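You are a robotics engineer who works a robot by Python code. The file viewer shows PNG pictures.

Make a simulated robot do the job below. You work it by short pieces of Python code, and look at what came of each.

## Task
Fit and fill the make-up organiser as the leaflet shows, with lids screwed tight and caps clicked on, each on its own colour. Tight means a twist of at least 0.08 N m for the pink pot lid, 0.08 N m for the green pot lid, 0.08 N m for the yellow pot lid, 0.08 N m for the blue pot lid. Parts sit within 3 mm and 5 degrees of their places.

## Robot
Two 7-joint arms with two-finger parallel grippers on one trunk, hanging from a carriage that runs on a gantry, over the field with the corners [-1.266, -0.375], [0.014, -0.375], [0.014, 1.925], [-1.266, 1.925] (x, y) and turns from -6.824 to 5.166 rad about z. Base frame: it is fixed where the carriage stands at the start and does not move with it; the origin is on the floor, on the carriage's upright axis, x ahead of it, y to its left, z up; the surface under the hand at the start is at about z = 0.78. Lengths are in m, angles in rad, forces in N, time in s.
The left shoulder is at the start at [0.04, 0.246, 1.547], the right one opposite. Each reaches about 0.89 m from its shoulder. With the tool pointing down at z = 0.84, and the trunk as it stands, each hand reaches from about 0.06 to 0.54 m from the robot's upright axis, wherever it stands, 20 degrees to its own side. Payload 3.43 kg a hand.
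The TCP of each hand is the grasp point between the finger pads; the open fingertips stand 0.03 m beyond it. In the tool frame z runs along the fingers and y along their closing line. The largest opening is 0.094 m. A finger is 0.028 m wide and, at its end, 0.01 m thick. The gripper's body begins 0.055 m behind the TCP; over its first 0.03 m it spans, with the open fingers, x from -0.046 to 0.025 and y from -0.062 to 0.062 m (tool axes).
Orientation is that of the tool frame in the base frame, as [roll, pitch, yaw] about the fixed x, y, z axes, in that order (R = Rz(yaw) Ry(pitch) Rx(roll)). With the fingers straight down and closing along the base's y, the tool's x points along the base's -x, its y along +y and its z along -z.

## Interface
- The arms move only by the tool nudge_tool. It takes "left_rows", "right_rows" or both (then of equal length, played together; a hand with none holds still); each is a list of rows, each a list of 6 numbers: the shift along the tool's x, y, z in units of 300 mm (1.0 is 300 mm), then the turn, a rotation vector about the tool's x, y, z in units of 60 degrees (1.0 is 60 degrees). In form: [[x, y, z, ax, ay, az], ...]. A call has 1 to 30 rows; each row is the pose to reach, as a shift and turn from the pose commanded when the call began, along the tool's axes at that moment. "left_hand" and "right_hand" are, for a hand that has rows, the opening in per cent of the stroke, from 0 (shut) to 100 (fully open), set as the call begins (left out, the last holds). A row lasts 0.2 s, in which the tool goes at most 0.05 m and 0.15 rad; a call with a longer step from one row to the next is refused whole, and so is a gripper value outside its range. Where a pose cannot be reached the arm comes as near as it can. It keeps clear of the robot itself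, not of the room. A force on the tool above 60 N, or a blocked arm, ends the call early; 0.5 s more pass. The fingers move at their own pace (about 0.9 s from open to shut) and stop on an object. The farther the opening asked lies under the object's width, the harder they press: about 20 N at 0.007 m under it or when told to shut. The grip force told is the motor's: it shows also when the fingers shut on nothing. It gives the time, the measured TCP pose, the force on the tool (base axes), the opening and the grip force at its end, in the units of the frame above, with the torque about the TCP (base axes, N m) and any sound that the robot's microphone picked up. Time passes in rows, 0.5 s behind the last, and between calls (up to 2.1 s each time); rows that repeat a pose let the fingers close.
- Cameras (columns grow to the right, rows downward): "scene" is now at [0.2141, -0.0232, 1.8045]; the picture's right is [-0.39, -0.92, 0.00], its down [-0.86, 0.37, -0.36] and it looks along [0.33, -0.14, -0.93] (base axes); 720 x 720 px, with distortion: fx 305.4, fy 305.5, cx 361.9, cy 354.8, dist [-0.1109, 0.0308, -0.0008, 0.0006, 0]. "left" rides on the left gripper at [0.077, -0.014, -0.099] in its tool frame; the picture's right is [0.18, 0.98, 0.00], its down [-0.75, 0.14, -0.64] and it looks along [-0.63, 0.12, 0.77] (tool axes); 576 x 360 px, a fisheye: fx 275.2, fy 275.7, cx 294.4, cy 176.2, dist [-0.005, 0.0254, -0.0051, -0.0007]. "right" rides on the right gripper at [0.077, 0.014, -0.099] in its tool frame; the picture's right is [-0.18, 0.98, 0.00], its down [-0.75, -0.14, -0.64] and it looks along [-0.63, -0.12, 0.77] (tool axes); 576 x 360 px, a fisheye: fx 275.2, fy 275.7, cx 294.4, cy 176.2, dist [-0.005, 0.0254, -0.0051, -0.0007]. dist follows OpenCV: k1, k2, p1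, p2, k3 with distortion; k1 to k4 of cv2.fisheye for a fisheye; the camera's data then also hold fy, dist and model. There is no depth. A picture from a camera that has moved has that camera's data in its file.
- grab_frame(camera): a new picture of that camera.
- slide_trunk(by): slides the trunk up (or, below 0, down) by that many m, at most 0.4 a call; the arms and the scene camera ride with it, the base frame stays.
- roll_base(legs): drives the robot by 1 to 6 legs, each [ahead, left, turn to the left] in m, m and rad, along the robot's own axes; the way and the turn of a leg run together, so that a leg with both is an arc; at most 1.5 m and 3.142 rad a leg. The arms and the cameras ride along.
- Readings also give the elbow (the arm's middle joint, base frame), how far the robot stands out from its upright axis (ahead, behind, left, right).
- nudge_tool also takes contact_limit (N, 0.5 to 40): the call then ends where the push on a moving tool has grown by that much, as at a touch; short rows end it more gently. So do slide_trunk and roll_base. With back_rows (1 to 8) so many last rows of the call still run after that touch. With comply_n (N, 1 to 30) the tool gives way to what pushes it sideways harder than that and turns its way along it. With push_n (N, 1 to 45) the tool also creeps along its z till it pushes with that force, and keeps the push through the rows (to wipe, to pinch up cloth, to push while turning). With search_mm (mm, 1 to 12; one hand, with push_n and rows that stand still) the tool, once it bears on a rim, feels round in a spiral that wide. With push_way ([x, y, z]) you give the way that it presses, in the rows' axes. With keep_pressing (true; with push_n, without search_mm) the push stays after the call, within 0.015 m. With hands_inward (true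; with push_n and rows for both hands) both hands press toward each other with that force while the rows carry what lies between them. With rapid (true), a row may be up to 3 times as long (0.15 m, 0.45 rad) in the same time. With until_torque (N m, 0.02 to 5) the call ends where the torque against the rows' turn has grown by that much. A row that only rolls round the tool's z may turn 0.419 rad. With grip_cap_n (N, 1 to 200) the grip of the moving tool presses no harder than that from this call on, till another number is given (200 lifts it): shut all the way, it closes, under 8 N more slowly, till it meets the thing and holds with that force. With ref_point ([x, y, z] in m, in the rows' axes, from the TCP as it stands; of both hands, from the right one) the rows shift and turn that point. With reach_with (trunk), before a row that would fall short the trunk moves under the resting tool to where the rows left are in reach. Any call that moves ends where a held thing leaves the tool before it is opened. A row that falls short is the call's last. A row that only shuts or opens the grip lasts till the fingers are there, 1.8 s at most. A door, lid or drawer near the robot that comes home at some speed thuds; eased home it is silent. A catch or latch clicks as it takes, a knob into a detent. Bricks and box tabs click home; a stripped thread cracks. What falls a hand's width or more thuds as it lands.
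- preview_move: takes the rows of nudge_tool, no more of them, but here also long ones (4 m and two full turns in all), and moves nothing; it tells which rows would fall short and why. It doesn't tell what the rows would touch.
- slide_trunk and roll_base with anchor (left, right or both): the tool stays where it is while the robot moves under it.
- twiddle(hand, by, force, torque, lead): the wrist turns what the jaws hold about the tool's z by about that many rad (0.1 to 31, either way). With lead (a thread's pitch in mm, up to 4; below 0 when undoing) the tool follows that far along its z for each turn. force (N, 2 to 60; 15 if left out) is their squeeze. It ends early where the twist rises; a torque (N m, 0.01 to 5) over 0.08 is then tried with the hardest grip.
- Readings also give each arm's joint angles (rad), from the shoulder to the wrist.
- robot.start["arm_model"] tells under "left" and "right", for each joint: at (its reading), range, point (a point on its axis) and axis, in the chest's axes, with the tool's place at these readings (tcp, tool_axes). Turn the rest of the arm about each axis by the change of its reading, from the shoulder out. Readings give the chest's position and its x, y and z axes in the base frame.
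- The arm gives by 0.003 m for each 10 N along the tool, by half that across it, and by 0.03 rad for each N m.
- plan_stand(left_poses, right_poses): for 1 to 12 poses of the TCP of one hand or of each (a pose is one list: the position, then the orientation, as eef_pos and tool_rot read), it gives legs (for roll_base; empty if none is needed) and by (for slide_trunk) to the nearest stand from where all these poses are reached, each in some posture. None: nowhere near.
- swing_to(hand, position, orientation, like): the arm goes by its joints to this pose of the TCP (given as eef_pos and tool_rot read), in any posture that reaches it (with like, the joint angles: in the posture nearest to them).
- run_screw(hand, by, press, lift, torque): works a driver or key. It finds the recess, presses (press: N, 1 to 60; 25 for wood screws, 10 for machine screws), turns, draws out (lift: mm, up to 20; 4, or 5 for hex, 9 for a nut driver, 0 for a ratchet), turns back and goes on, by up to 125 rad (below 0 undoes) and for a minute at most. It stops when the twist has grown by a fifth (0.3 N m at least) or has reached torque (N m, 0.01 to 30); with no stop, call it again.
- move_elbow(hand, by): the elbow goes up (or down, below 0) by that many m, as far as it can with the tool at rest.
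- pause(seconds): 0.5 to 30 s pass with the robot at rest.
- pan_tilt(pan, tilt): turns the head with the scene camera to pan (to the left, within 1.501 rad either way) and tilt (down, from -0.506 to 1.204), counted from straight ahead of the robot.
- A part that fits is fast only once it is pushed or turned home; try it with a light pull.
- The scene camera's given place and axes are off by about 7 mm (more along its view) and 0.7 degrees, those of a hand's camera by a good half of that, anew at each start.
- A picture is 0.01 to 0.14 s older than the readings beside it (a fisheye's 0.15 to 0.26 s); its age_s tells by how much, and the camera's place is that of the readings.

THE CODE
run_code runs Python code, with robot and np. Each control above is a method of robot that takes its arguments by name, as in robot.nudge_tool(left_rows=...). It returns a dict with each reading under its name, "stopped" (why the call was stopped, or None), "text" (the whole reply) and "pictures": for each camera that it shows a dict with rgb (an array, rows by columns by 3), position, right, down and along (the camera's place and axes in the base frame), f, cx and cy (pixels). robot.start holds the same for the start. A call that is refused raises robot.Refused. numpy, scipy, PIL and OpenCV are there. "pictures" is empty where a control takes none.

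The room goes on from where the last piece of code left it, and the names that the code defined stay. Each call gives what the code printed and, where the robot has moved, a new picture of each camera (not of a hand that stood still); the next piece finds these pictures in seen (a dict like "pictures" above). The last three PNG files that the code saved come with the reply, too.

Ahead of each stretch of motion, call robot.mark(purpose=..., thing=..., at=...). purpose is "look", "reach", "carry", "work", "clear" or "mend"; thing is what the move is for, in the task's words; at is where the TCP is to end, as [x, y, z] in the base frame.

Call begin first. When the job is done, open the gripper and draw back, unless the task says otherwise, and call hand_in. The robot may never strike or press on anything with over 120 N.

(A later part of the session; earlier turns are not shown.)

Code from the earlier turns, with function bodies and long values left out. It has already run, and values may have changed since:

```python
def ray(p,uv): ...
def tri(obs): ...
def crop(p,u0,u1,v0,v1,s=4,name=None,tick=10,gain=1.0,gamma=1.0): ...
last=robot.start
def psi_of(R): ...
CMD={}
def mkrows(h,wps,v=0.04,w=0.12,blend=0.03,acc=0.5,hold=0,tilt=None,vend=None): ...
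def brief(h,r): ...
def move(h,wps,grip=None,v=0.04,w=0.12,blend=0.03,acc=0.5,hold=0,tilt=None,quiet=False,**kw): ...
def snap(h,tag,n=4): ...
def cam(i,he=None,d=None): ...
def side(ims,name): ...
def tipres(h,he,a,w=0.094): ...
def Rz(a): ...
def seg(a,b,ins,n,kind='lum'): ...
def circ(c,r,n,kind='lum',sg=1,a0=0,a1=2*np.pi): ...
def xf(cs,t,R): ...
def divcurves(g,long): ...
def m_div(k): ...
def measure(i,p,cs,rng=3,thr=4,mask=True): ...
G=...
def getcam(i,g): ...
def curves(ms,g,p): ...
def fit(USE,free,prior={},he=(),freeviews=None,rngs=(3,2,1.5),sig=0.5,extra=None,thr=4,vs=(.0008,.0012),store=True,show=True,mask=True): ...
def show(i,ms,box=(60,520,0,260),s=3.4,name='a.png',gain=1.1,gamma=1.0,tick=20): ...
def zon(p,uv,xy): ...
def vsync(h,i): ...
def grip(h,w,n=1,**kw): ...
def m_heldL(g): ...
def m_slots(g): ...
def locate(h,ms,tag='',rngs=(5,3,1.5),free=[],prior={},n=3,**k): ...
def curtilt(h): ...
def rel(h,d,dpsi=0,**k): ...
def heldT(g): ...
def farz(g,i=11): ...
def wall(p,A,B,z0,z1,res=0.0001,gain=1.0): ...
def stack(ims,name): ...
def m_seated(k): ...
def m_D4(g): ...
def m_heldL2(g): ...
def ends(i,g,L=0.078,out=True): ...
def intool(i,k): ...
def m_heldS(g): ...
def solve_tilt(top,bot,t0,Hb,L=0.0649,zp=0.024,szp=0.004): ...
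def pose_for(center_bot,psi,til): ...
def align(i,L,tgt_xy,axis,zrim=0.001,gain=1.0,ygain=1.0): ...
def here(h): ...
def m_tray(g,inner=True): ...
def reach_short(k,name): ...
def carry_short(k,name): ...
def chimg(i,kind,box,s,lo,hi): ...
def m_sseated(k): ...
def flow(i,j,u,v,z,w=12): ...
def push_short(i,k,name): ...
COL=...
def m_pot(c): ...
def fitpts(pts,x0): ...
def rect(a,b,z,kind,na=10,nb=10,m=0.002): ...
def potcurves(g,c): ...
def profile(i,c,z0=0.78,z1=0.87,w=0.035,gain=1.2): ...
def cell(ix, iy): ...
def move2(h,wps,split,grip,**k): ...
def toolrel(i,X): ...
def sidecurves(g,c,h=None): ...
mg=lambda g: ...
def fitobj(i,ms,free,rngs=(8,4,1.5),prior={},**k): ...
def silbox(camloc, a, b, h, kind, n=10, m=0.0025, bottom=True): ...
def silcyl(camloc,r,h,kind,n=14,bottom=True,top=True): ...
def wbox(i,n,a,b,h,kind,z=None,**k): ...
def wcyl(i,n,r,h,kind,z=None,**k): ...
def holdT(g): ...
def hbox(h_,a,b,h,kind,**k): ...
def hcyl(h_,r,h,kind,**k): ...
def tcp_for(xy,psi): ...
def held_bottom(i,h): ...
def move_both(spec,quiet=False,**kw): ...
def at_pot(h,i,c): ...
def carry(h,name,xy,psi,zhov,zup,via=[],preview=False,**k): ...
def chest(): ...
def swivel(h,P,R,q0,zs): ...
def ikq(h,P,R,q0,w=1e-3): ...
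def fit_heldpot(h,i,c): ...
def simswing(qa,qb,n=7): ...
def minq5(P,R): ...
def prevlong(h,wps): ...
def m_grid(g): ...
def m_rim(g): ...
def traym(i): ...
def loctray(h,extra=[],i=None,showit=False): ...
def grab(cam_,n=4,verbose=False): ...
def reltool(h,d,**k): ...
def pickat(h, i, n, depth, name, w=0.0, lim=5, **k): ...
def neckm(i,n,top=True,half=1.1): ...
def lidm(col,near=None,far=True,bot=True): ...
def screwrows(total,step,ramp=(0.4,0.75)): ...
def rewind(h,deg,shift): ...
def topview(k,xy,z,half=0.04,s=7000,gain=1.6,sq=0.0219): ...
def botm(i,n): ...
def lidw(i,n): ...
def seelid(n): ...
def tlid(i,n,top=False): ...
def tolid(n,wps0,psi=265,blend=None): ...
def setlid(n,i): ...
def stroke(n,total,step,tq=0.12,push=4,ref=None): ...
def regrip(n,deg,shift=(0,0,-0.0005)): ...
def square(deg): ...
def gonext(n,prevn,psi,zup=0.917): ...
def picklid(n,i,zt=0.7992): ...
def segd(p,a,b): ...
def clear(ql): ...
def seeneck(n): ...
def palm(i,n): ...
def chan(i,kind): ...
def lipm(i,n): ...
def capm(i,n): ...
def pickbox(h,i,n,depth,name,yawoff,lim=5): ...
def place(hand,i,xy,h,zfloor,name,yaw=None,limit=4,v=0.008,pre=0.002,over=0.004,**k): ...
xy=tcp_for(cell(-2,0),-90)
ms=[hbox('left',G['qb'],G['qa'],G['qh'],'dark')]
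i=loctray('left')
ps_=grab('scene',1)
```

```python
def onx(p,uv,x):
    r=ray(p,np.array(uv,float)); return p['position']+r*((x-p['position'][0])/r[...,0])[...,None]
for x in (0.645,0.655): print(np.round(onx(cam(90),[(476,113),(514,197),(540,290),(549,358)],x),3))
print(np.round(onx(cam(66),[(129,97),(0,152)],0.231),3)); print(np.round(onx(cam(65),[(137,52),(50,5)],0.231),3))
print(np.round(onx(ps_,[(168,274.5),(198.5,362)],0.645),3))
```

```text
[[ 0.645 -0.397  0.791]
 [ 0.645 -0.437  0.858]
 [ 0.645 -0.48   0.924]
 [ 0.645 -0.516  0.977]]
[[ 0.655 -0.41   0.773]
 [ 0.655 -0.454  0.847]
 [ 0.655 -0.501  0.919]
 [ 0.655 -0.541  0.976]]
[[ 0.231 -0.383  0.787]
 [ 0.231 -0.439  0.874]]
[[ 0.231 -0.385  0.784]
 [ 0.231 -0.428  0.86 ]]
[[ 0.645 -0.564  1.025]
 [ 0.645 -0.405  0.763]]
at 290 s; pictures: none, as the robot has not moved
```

```python
vsync('left',93)
c=CMD['left']['P'].copy(); kq=(G['redKx'],G['redKy']-0.002); ps=np.degrees(G['redKa'])-90
wps=[(c[0],c[1],0.905,-89),(c[0]+0.03,c[1]-0.04,0.918,-82),(kq[0]-0.004,kq[1]+0.005,0.915,ps),(kq[0],kq[1],0.897,ps)]
kw=dict(v=0.04,w=0.14,blend=[0.012,0.02,0.02],acc=0.45,hold=1)
rows,_=mkrows('left',wps,**kw); t=robot.preview_move(left_rows=rows)['text']; print(len(rows),t)
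if 'every row' in t:
    robot.mark(purpose='clear',thing='black palette',at=[c[0],c[1],0.905])
    grip('left',0.055)
    robot.mark(purpose='reach',thing='red lipstick',at=[kq[0],kq[1],0.897])
    move('left',wps,**kw)
    iL=snap('left','red lipstick hover',3); print(iL)
    G.update(kz=0.8245,kh=0.0365,redKy=kq[1])
    ms=lipm(iL,'red'); fitobj(iL,ms,['redKx','redKy','redKa','kz'],prior={'kz':(0.8245,0.001)},thr=2); show(iL,ms,box=(220,370,50,190),s=8,gain=1.5)
```

```text
vsync [ 0.4 -0.7 -0.1] [ 0.2 -1.4 -1.8]
14 every row is in reach
t 290.5 left pos [ 0.1423 -0.0616  0.8702] psi -89.76 err mm [-0.3  0.7  0.1] rot mrad [-0.  1.  2.] 
  F [0.1, -0.2, 0.3] M [-0.02, -0.04, -0.03] w 0.055 gf 0.0 q [0.988, 0.262, -2.044, 1.881, -1.131, -0.721, 2.691] elb [0.4201, -0.0482, 1.2289] chest 1.4259 
  ["left joints allow a turn about the tool's z of: [5.934, -0.524]", 'stops so far: 2']
t 293.9 left pos [ 0.352  -0.3439  0.8965] psi -38.94 err mm [ 0.6  1.1 -0.5] rot mrad [2. 1. 5.] 
  F [-0.2, -0.4, 0.6] M [0.01, 0.01, 0.0] w 0.055 gf 0.0 q [1.154, 0.18, -1.721, 0.873, -1.136, -0.171, 2.674] elb [0.4076, -0.0932, 1.2848] chest 1.4287 
  ["left joints allow a turn about the tool's z of: [6.283, -3.142]", 'stops so far: 2']
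94
redKx 349.17(0.30) redKy -342.70(0.16) redKa 867.87(12.81) kz 825.78(0.90)
 view 94 n 52 mad 0.29 d
at 294 s; pictures: scene, left, a.png
```

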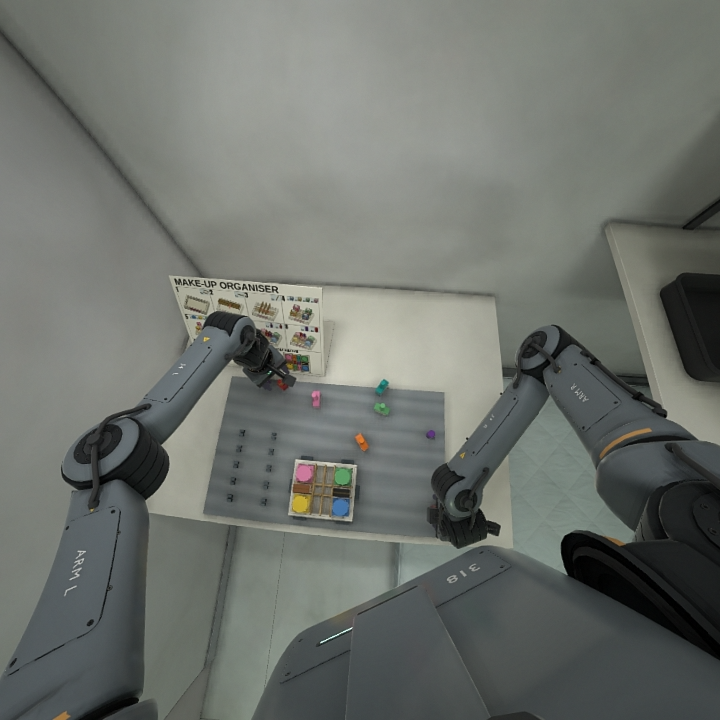

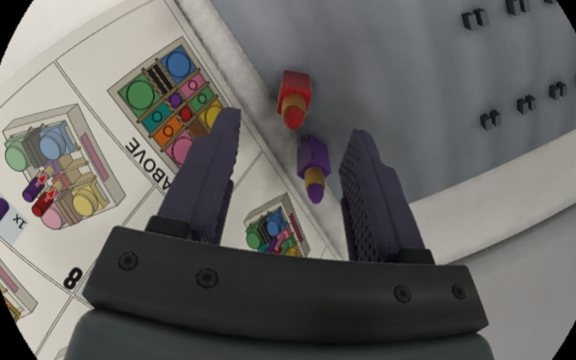

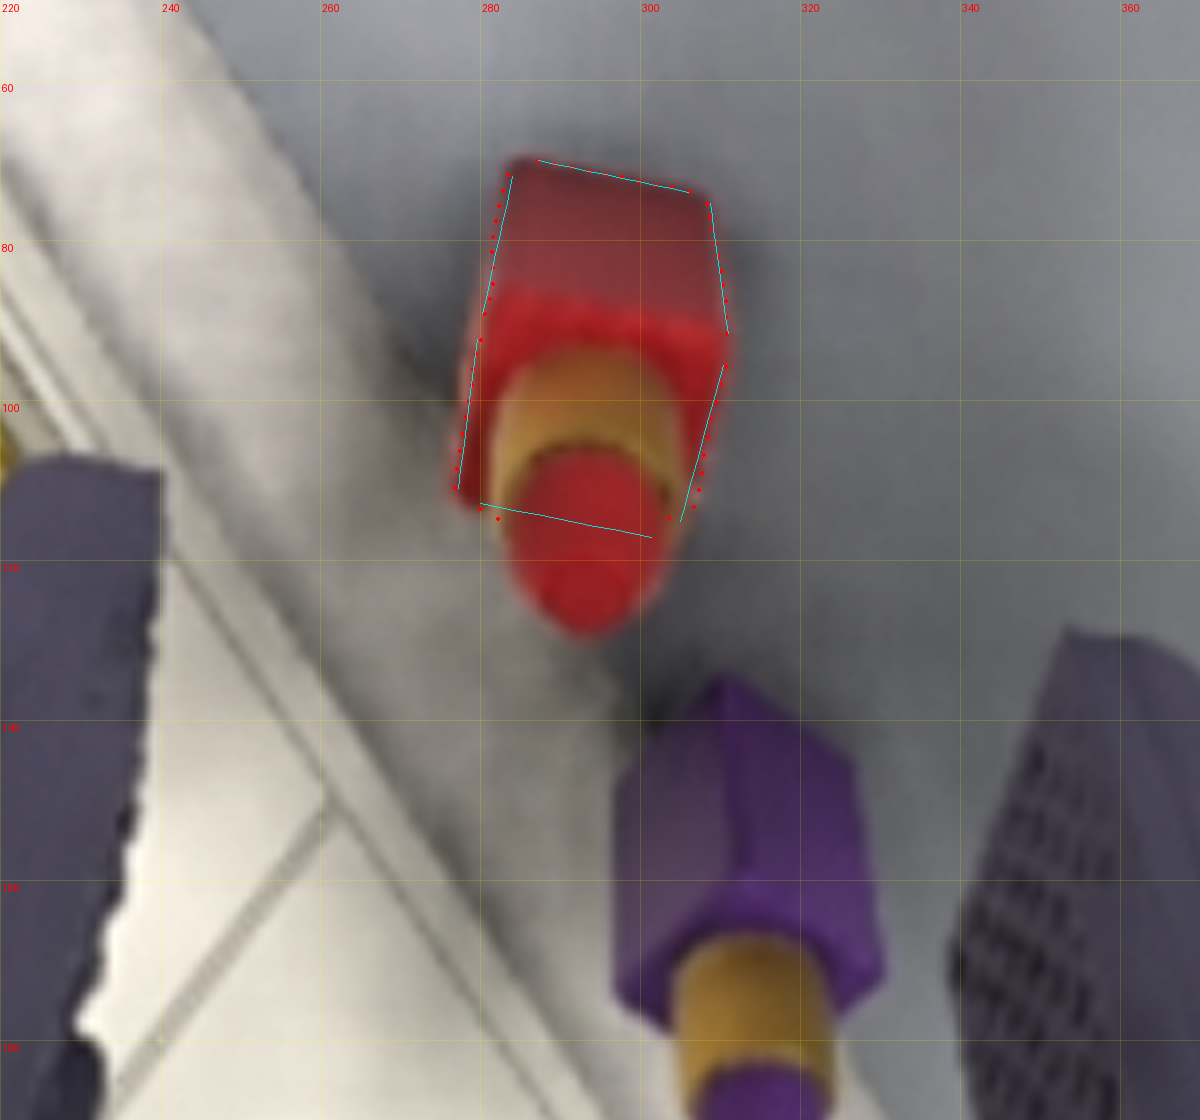

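```python
COL['gold']=(150,110,45)
G.update(slr=0.007,slh=0.016)
def lipbox(i,n):
    B=silbox(Rz(-G[n+'Ka'])@(cam(i)['position']-[G[n+'Kx'],G[n+'Ky'],G['kz']]),G['ka'],G['ka'],G['kh'],'n:'+n,m=0.002)
    def f(g):
        cs=B(g['ka'],g['ka'],g['kh']); c=cam(i)['position']; out=[]
        for X,T,I,k in xf(cs,[g[n+'Kx'],g[n+'Ky'],g['kz']],Rz(g[n+'Ka'])): out.append((X,T,I,k))
        return out
    return f
def sleeve(i,n):
    d=cam(i)['position'][:2]-[G[n+'Kx'],G[n+'Ky']]; a0=np.arctan2(d[1],d[0]); kind=(-1.,2.2,-1.2) if n=='red' else (0.3,0.7,-1.)
    return lambda g:[circ([g[n+'Kx'],g[n+'Ky'],g['kz']],g['slr'],12,kind,a0=a0-1.2,a1=a0+1.4),circ([g[n+'Kx'],g[n+'Ky'],g['kz']+g['slh']],g['slr']-0.001,8,kind,sg=-1,a0=a0-0.8,a1=a0+1.0)]
U={k:[lipbox(k,n) for n in ('red','purple')]+[sleeve(k,n) for n in ('red','purple')] for k in (41,83,94)}
fit(U,[n+'K'+k for n in ('red','purple') for k in 'xya']+['ka','kh','kz','slr','slh'],prior={'kz':(0.8245,0.001)},rngs=(4,3,1.5),thr=2,freeviews=[41,83],vs=(.002,.002))
show(94,U[94],box=(250,350,60,220),s=7,gain=1.5)
print(np.degrees([G['redKa'],G['purpleKa']]))
```

```text
redKx 348.93(0.34) redKy -342.49(0.19) redKa 871.50(8.13) purpleKx 406.88(0.60) purpleKy -356.16(0.26) purpleKa 435.94(19.42) ka 9.05(0.06) kh 36.25(0.28) kz 826.00(0.81) slr 6.23(0.15) slh 16.73(0.15)
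 view 41 n 126 mad 0.11 d [ 0.4  1.4 -0.6  0.   0.7  1.1]
 view 83 n 123 mad 0.29 d [-4.2  1.8  1.6  0.  -0.1  0.2]
 view 94 n 117 mad 0.24 d 
[49.93311714 24.9775605 ]
at 294 s; pictures: a.png
```

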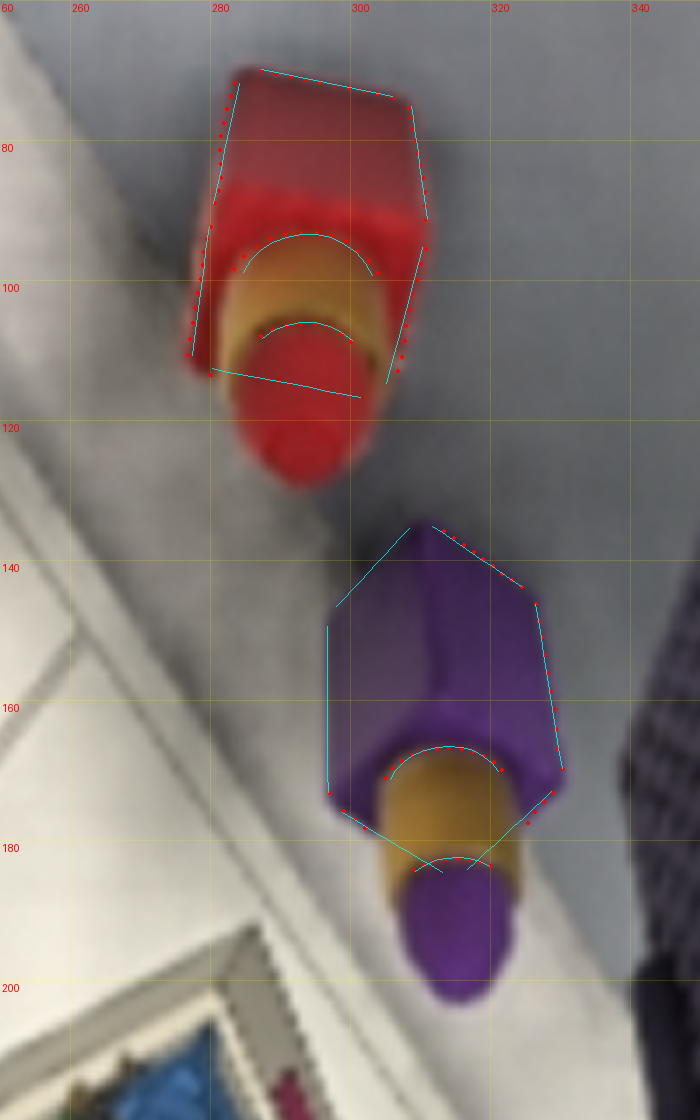

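```python
def picklip(n,i,hx):
    G['kz']=0.8247; ms=[lipbox(i,n),sleeve(i,n)]; fitobj(i,ms,[n+'Kx',n+'Ky'],rngs=(3,1.5),thr=2)
    p=cam(i); G.update(tmpx=G[n+'Kx']-hx*p['R'][0,0],tmpy=G[n+'Ky']-hx*p['R'][1,0],tmpz=G['kz'],tmpa=G[n+'Ka'])
    off=90*np.round((psi_of(p['R'])-np.degrees(G[n+'Ka']))/90)
    r=pickbox('left',i,'tmp',-0.0055,n+' lipstick',off)
    if r['stopped']: return None
    grip('left',0.0,grip_cap_n=12)
    i=snap('left',n+' lipstick gripped',3); print(i)
    G.update(hx=hx,hy=0,hz=0.0355,ha=0,hp=0,hr=0)
    ms=[hbox('left',G['ka'],G['ka'],G['kh'],'n:'+n,m=0.002)]
    fitobj(i,ms,['hx','hy','hz','ha'],prior={'hz':(last['left_eef_pos'][2]-0.8247,0.0007)},thr=2)
    show(i,ms,box=(230,360,60,190),s=8,gain=1.5); return i
G.update(ka=0.0092,kh=0.0367)
i=picklip('red',94,0.0015)
```

```text
redKx 349.45(0.09) redKy -342.91(0.08)
 view 94 n 71 mad 0.32 d 
correct [ -1.2   0.5 -36.5] yaw -1.20
t 295.8 left pos [ 0.3487 -0.344   0.8606] psi -40.03 err mm [-1.4  0.6  0.1] rot mrad [2. 3. 7.] 
  F [0.4, 0.6, -0.4] M [0.0, 0.01, 0.01] w 0.055 gf 0.0 q [1.115, 0.108, -1.794, 0.731, -1.058, -0.108, 2.613] elb [0.3842, -0.1009, 1.269] chest 1.4255 
  ["left joints allow a turn about the tool's z of: [6.109, -2.967]", 'stops so far: 2']
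t 298.4 left pos [ 0.3484 -0.3441  0.8606] psi -40.14 err mm [-1.7  0.5  0.1] rot mrad [1. 2. 5.] 
  F [-0.5, -0.4, 0.5] M [0.04, 0.0, 0.0] w 0.0134 gf 10.5 q [1.115, 0.108, -1.794, 0.731, -1.058, -0.108, 2.613] elb [0.3842, -0.1009, 1.269] chest 1.4255 
  ["left joints allow a turn about the tool's z of: [6.109, -2.967]", 'stops so far: 2']
95
hx 0.69(0.28) hy 0.53(0.11) hz 35.76(0.65) ha 14.98(17.39)
 view 95 n 28 mad 0.09 d
at 298 s; pictures: scene, left, a.png
```

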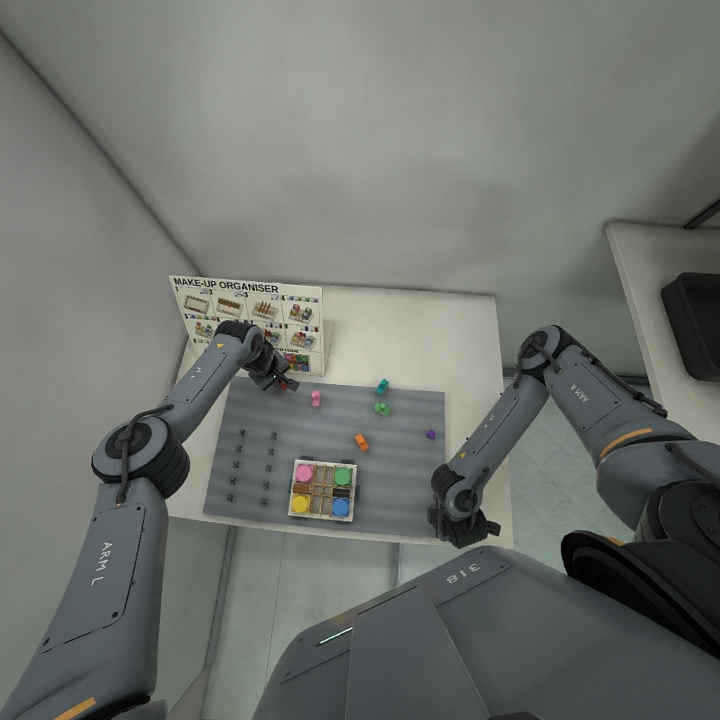

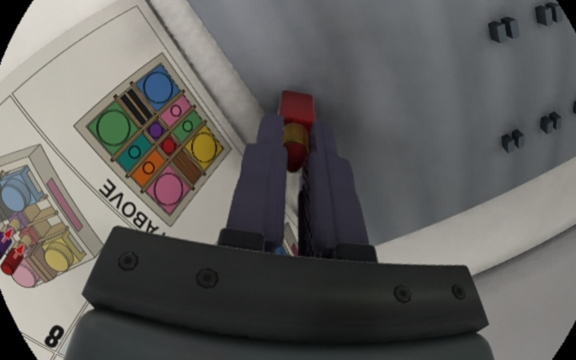

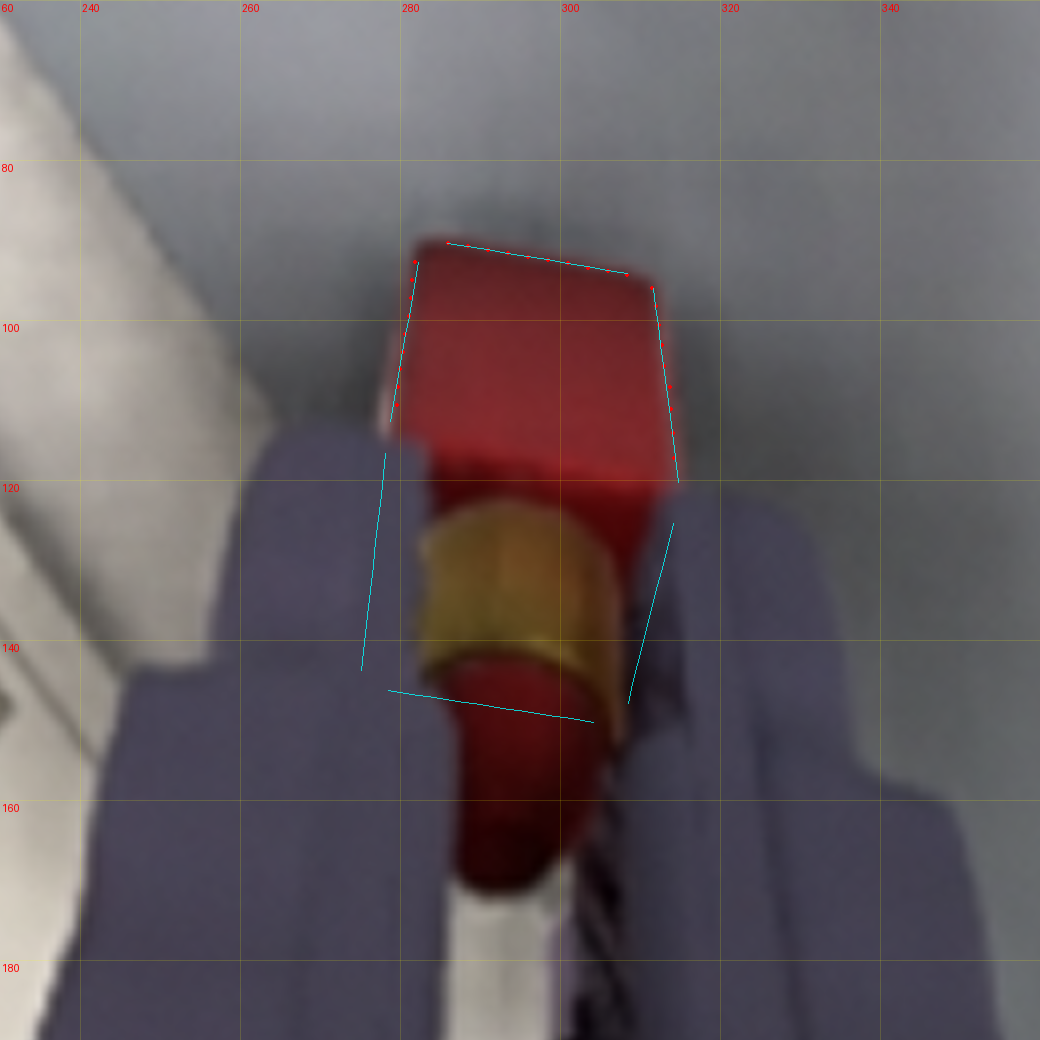

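```python
def tolip(n,ix,psi=-180):
    c=CMD['left']['P']; p0=CMD['left']['psi']; xy=tcp_for(cell(ix,0),psi); u=(xy-c[:2])/np.linalg.norm(xy-c[:2])
    wps=[(c[0],c[1],0.91,p0+0.03*(psi-p0)),(*(c[:2]+0.04*u),0.945,p0+0.15*(psi-p0)),(xy[0],xy[1],0.945,psi),(xy[0],xy[1],0.912,psi)]
    kw=dict(v=0.04,w=0.14,blend=[0.02,0.02,0.015],acc=0.45,hold=1)
    rows,_=mkrows('left',wps,**kw); t=robot.preview_move(left_rows=rows)['text']; print(len(rows),t)
    if 'every row' not in t: return None
    robot.mark(purpose='carry',thing=n+' lipstick',at=[xy[0],xy[1],0.912])
    move('left',wps,**kw)
    i=loctray('left')
    ms=[hbox('left',G['ka'],G['ka'],G['kh'],'n:'+n,m=0.002)]
    fit({i:ms},['hx','hy','ha'],freeviews=[],rngs=(3,1.5),thr=2,store=False)
    show(i,traym(i)+ms,box=(180,420,0,200),s=6,gain=1.3)
    print(held_bottom(i,G['kh'])[0],cell(ix,0)); return i
i=tolip('red',1)
```

```text
22 every row is in reach
t 303.0 left pos [ 0.2062 -0.0626  0.9114] psi -179.71 err mm [-0.   0.  -0.6] rot mrad [-4. -5.  5.] 
  F [0.1, -0.3, -0.1] M [0.03, 0.02, -0.02] w 0.0134 gf 11.5 q [1.265, 0.354, -2.225, 2.07, -1.0, -0.604, 1.164] elb [0.4629, -0.0623, 1.3102] chest 1.4263 
  ["left joints allow a turn about the tool's z of: [4.363, -1.92]", 'stops so far: 2']
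 tray -> 96 inliers 116/145 d [0.3 0.3 0.9 0.7 0.8 2.8] P [ 0.2058 -0.0623  0.9127] psi -179.54 z [ 4.1 -1.9] vs cmd [-0.5  0.3  0.7]
hx 0.64(0.13) hy 0.48(0.13) ha 45.91(20.22)
 view 96 n 26 mad 0.25 d 
[ 0.20674283 -0.06296428  0.84022067] [ 0.20691162 -0.06316277]
at 303 s; pictures: scene, left, a.png
```

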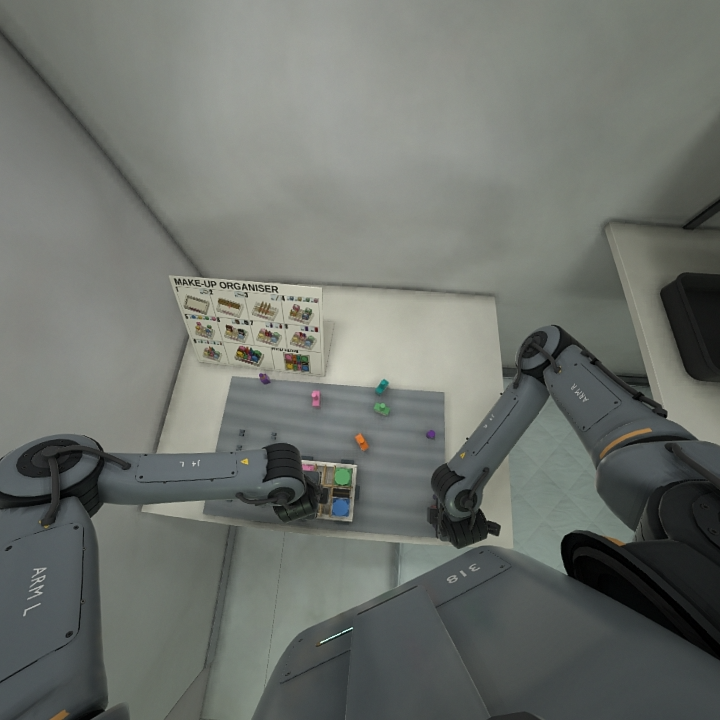

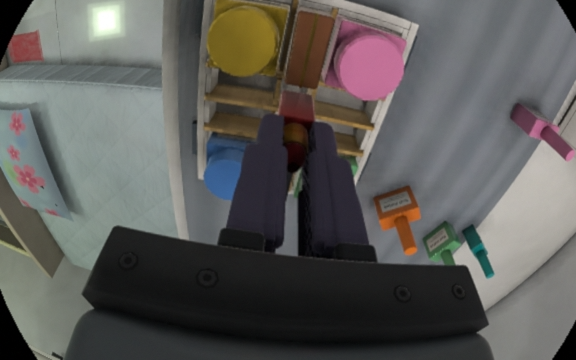

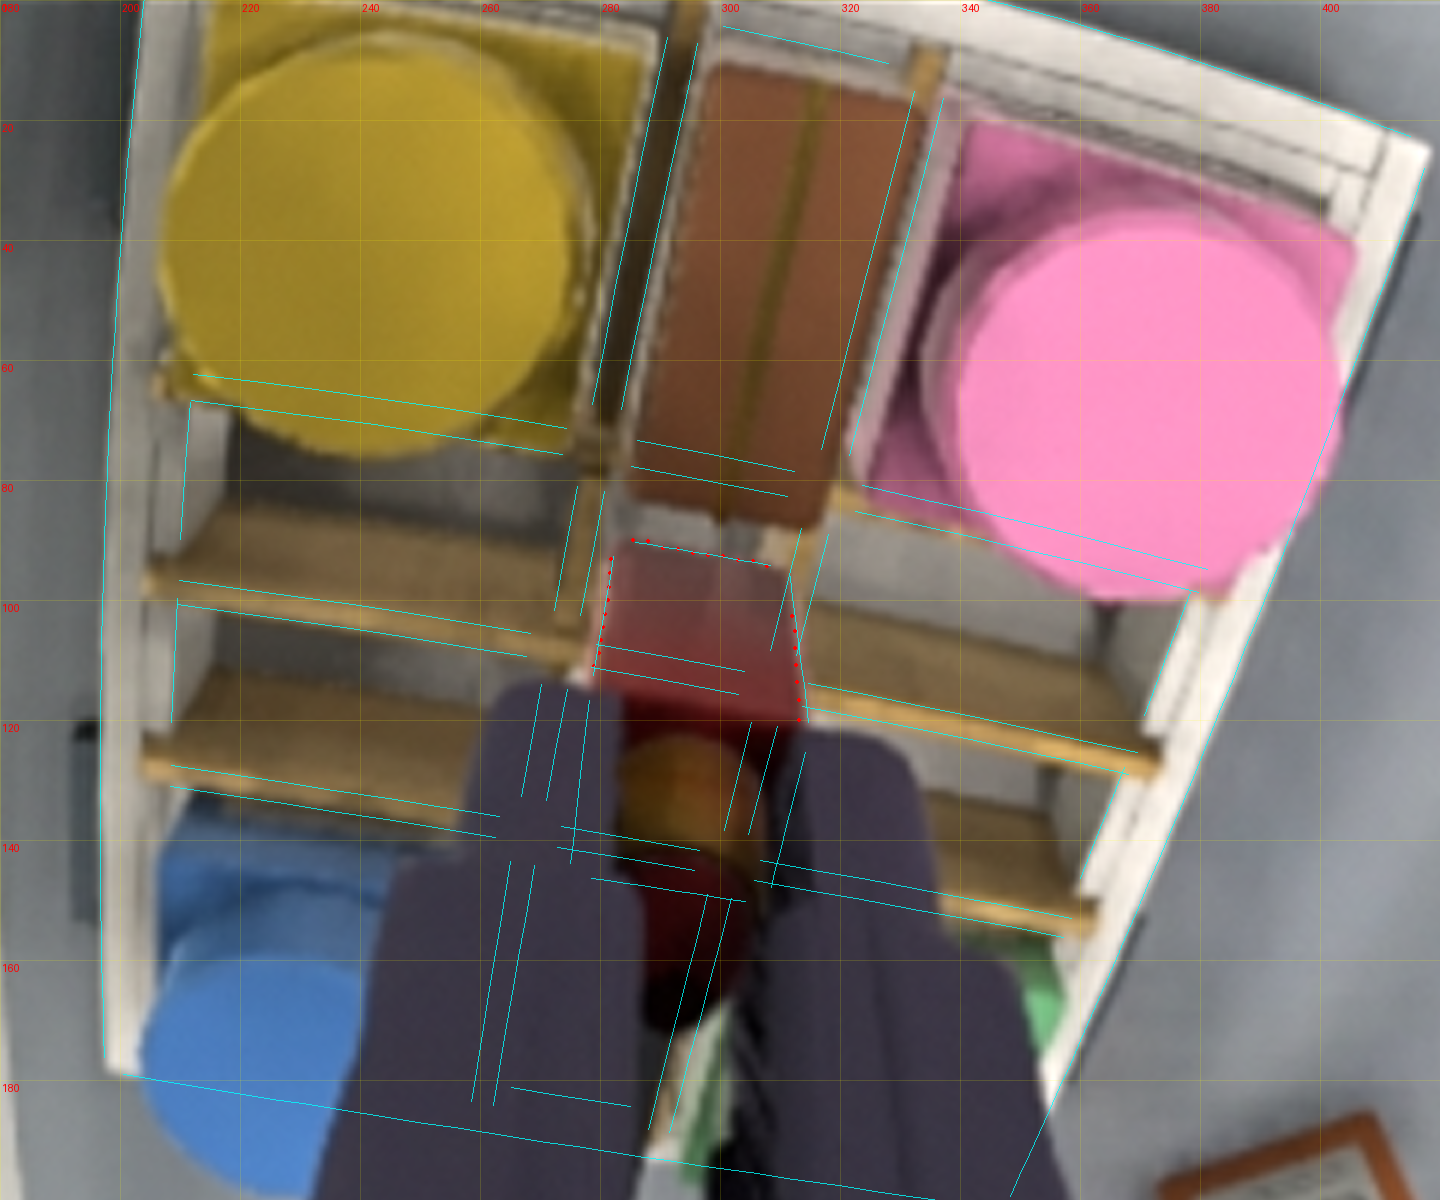

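```python
G['ha']=0.015
r=place('left',96,cell(1,0),G['kh'],G['fz'],'red lipstick',yaw=0,limit=2.5,v=0.007,pre=0.005,over=0.004)
i=loctray('left')
ms=[hbox('left',G['ka'],G['ka'],G['kh'],'n:red',m=0.002)]
show(i,traym(i)+ms,box=(180,420,0,200),s=6,gain=1.4)
print(held_bottom(i,G['kh']),cell(1,0))
```

```text
bottom [ 0.2067 -0.063   0.8402] correct [  0.2  -0.2 -45.2] yaw -1.25 up axis [  -4.    2. 1000.]
t 305.8 left pos [ 0.2043 -0.0636  0.8686] psi 178.97 err mm [-2.1 -0.8  5.8] rot mrad [-2. -1.  4.] 
  F [0.5, 0.8, -0.7] M [-0.02, 0.0, 0.03] w 0.0134 gf 11.1 q [1.15, 0.37, -2.215, 1.941, -0.925, -0.641, 0.991] elb [0.4623, -0.0464, 1.2767] chest 1.4261 
  ["left joints allow a turn about the tool's z of: [4.189, -2.269]", 'stops so far: 2', "stopped in row 10 (left hand): the force on the tool changed by as much as was asked; the commanded pose now lies on the row's line, as far along as the tool got"]
 tray -> 97 inliers 99/117 d [ 2.1  0.3 -0.9  1.  -0.2  0.5] P [ 0.2058 -0.063   0.8678] psi 179.02 z [ 1.6 -0.9] vs cmd [ 1.5  0.6 -0.8]
(array([ 0.20663666, -0.06362902,  0.79532555]), array([[-9.99996658e-01, -2.04945408e-03, -1.57577816e-03],
       [ 2.04796913e-03, -9.99997458e-01,  9.43396725e-04],
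       [-1.57770760e-03,  9.40166427e-04,  9.99998313e-01]])) [ 0.20691162 -0.06316277]
at 306 s; pictures: scene, left, a.png
```

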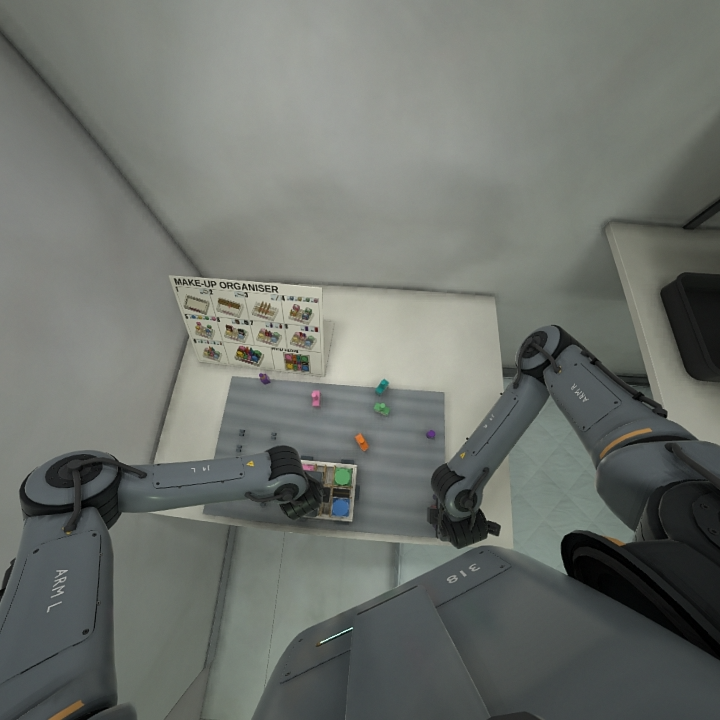

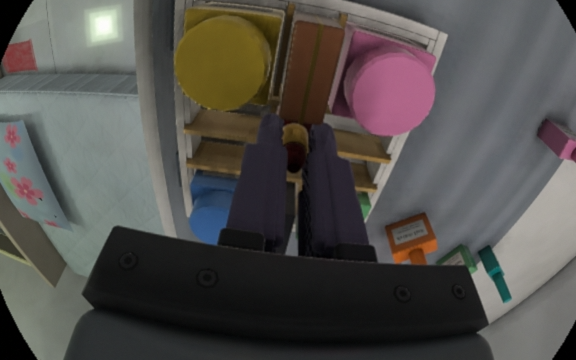

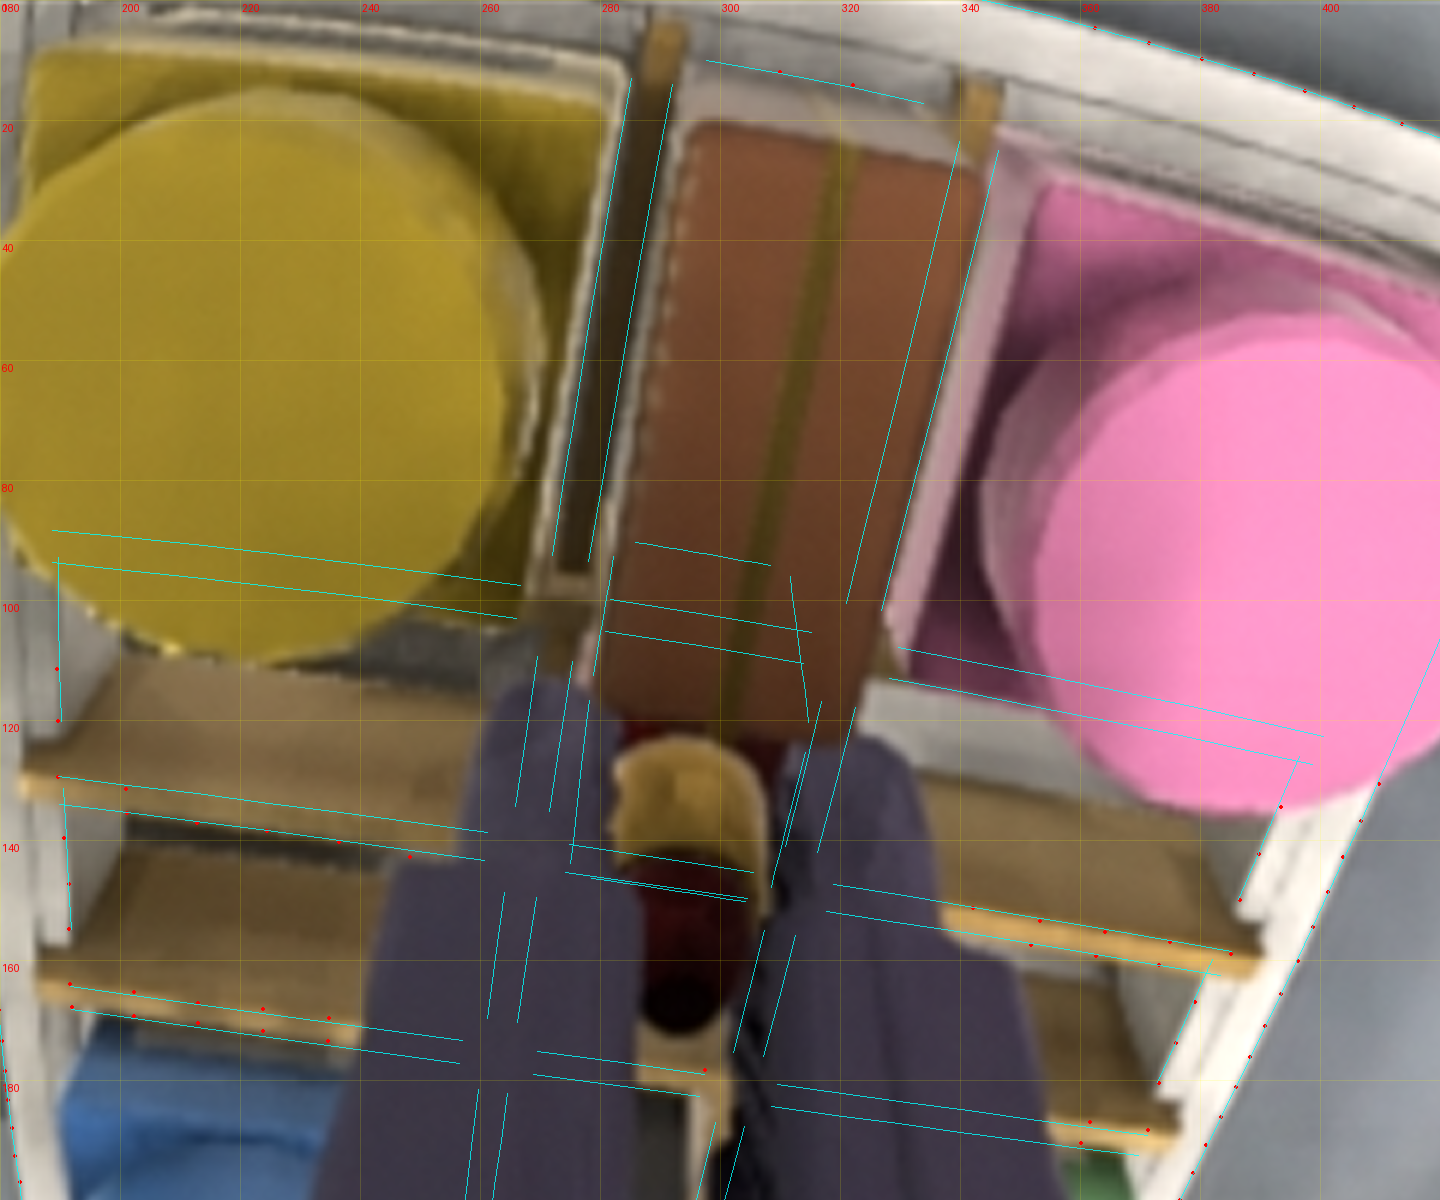

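```python
vsync('left',97)
c=CMD['left']['P'].copy(); p0=CMD['left']['psi']; kq=(G['purpleKx']+0.001,G['purpleKy']-0.0005); ps=np.degrees(G['purpleKa'])-180
wps=[(c[0],c[1],0.912,p0),(c[0]+0.03,c[1]-0.04,0.92,p0+4),(kq[0]-0.004,kq[1]+0.005,0.917,ps),(kq[0],kq[1],0.897,ps)]
kw=dict(v=0.04,w=0.14,blend=[0.01,0.02,0.02],acc=0.45,hold=1)
rows,_=mkrows('left',wps,**kw); t=robot.preview_move(left_rows=rows)['text']; print(len(rows),t,p0)
if 'every row' in t:
    robot.mark(purpose='clear',thing='red lipstick',at=[c[0],c[1],0.912])
    grip('left',0.034)
    robot.mark(purpose='reach',thing='purple lipstick',at=[kq[0],kq[1],0.897])
    move('left',wps,**kw)
    iL=snap('left','purple lipstick hover',3); print(iL)
    ms=[lipbox(iL,'purple'),sleeve(iL,'purple')]; fitobj(iL,ms,['purpleKx','purpleKy','purpleKa','kz'],prior={'kz':(0.8247,0.001)},thr=2); show(iL,ms,box=(220,370,50,190),s=8,gain=1.5)
```

```text
vsync [ 1.5  0.6 -0.8] [ 0.7 -0.6  1. ]
14 every row is in reach -180.97677761751387
t 306.6 left pos [ 0.2044 -0.0636  0.8685] psi 178.97 err mm [-1.4 -0.6  0.7] rot mrad [-1.  1. -1.] 
  F [0.0, 0.3, -0.2] M [-0.01, 0.0, -0.01] w 0.0341 gf 0.1 q [1.15, 0.37, -2.213, 1.939, -0.925, -0.641, 0.991] elb [0.4645, -0.0467, 1.2759] chest 1.4262 
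  ["left joints allow a turn about the tool's z of: [4.189, -2.269]", 'stops so far: 2']
t 309.7 left pos [ 0.4071 -0.3571  0.8981] psi -155.13 err mm [-0.8 -0.4  1.1] rot mrad [ 5.  2. -2.] 
  F [0.5, 0.2, 0.8] M [0.01, 0.02, -0.03] w 0.0341 gf 0.1 q [1.271, 0.131, -2.047, 0.738, -1.004, 0.159, 0.681] elb [0.4008, -0.1109, 1.3109] chest 1.426 
  ["left joints allow a turn about the tool's z of: [4.014, -5.585]", 'stops so far: 2']
98
purpleKx 406.87(0.35) purpleKy -357.55(0.26) purpleKa 430.81(16.40) kz 825.04(0.92)
 view 98 n 42 mad 0.15 d
at 310 s; pictures: scene, left, a.png
```

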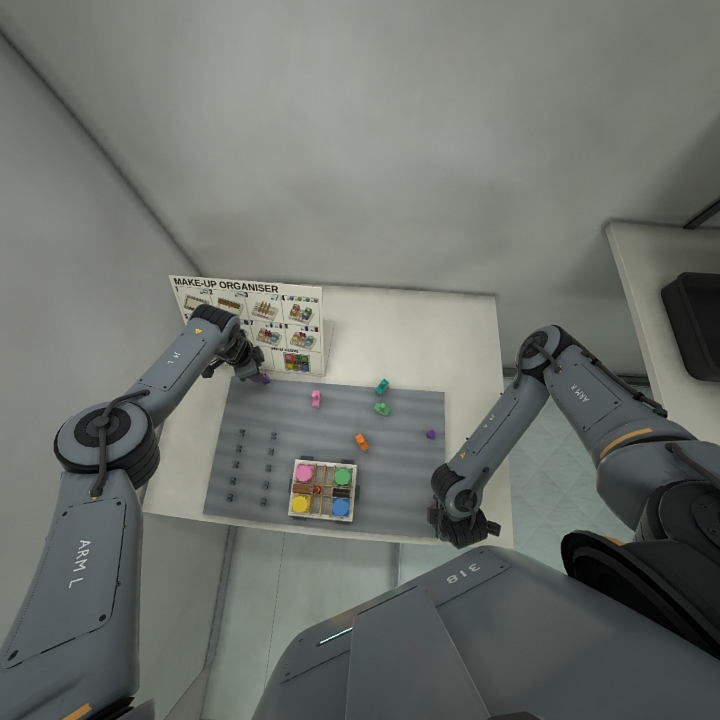

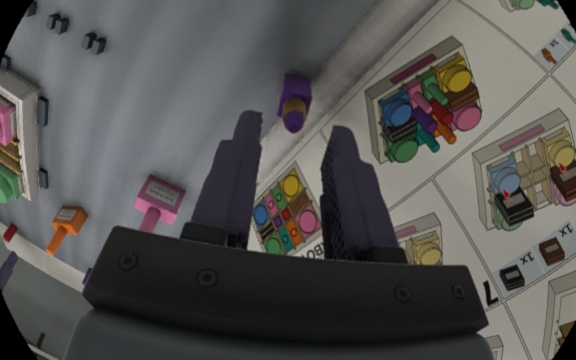

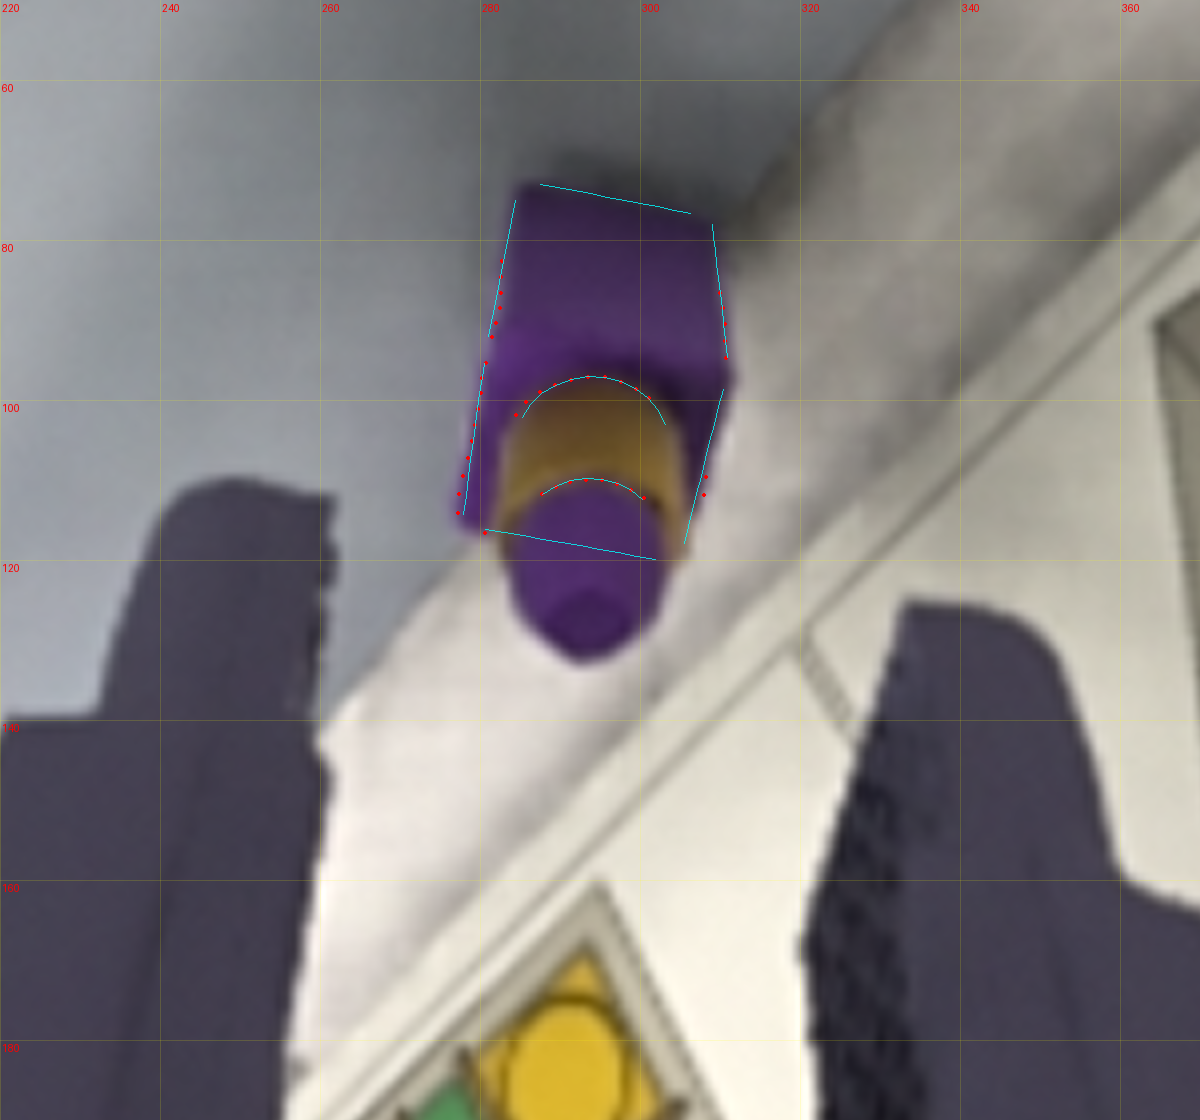

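```python
i=picklip('purple',98,-0.0005)
ms=[hbox('left',G['ka'],G['ka'],G['kh'],'n:purple',m=0.002)]
if i is not None:
    G.update(hx=-0.0005,hy=0.0003,ha=0.0)
    fitobj(i,ms,['hx','hy','ha'],prior={'ha':(0,0.02)},thr=1.2,mask=False,rngs=(4,2,1.5))
    show(i,ms,box=(230,360,60,190),s=8,gain=1.5,name='b.png')
```

```text
purpleKx 406.74(0.10) purpleKy -357.64(0.09)
 view 98 n 42 mad 0.16 d 
correct [  0.2   0.  -38. ] yaw -0.22
t 311.7 left pos [ 0.4077 -0.3575  0.8592] psi -155.13 err mm [-0.4 -0.8  0.2] rot mrad [5. 2. 2.] 
  F [-1.2, 0.0, -0.3] M [0.0, -0.02, 0.01] w 0.0341 gf 0.0 q [1.173, 0.017, -2.117, 0.49, -0.946, 0.25, 0.621] elb [0.3648, -0.1149, 1.278] chest 1.426 
  ["left joints allow a turn about the tool's z of: [4.014, -3.142]", 'stops so far: 2']
t 313.4 left pos [ 0.4077 -0.3575  0.8592] psi -155.13 err mm [-0.4 -0.8  0.2] rot mrad [5. 1. 2.] 
  F [-1.2, -0.2, -0.8] M [0.02, -0.01, 0.04] w 0.0132 gf 11.8 q [1.173, 0.017, -2.117, 0.49, -0.946, 0.25, 0.621] elb [0.3648, -0.1149, 1.278] chest 1.426 
  ["left joints allow a turn about the tool's z of: [4.014, -3.142]", 'stops so far: 2']
99
hx 5.91(3.95) hy -1.05(0.71) hz 34.47(0.70) ha 129.72(35.34)
 view 99 n 5 mad 0.07 d 
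hx -0.63(0.12) hy -0.22(0.16) ha 6.59(15.56)
 view 99 n 29 mad 0.24 d
at 313 s; pictures: scene, left, a.png, b.png
```

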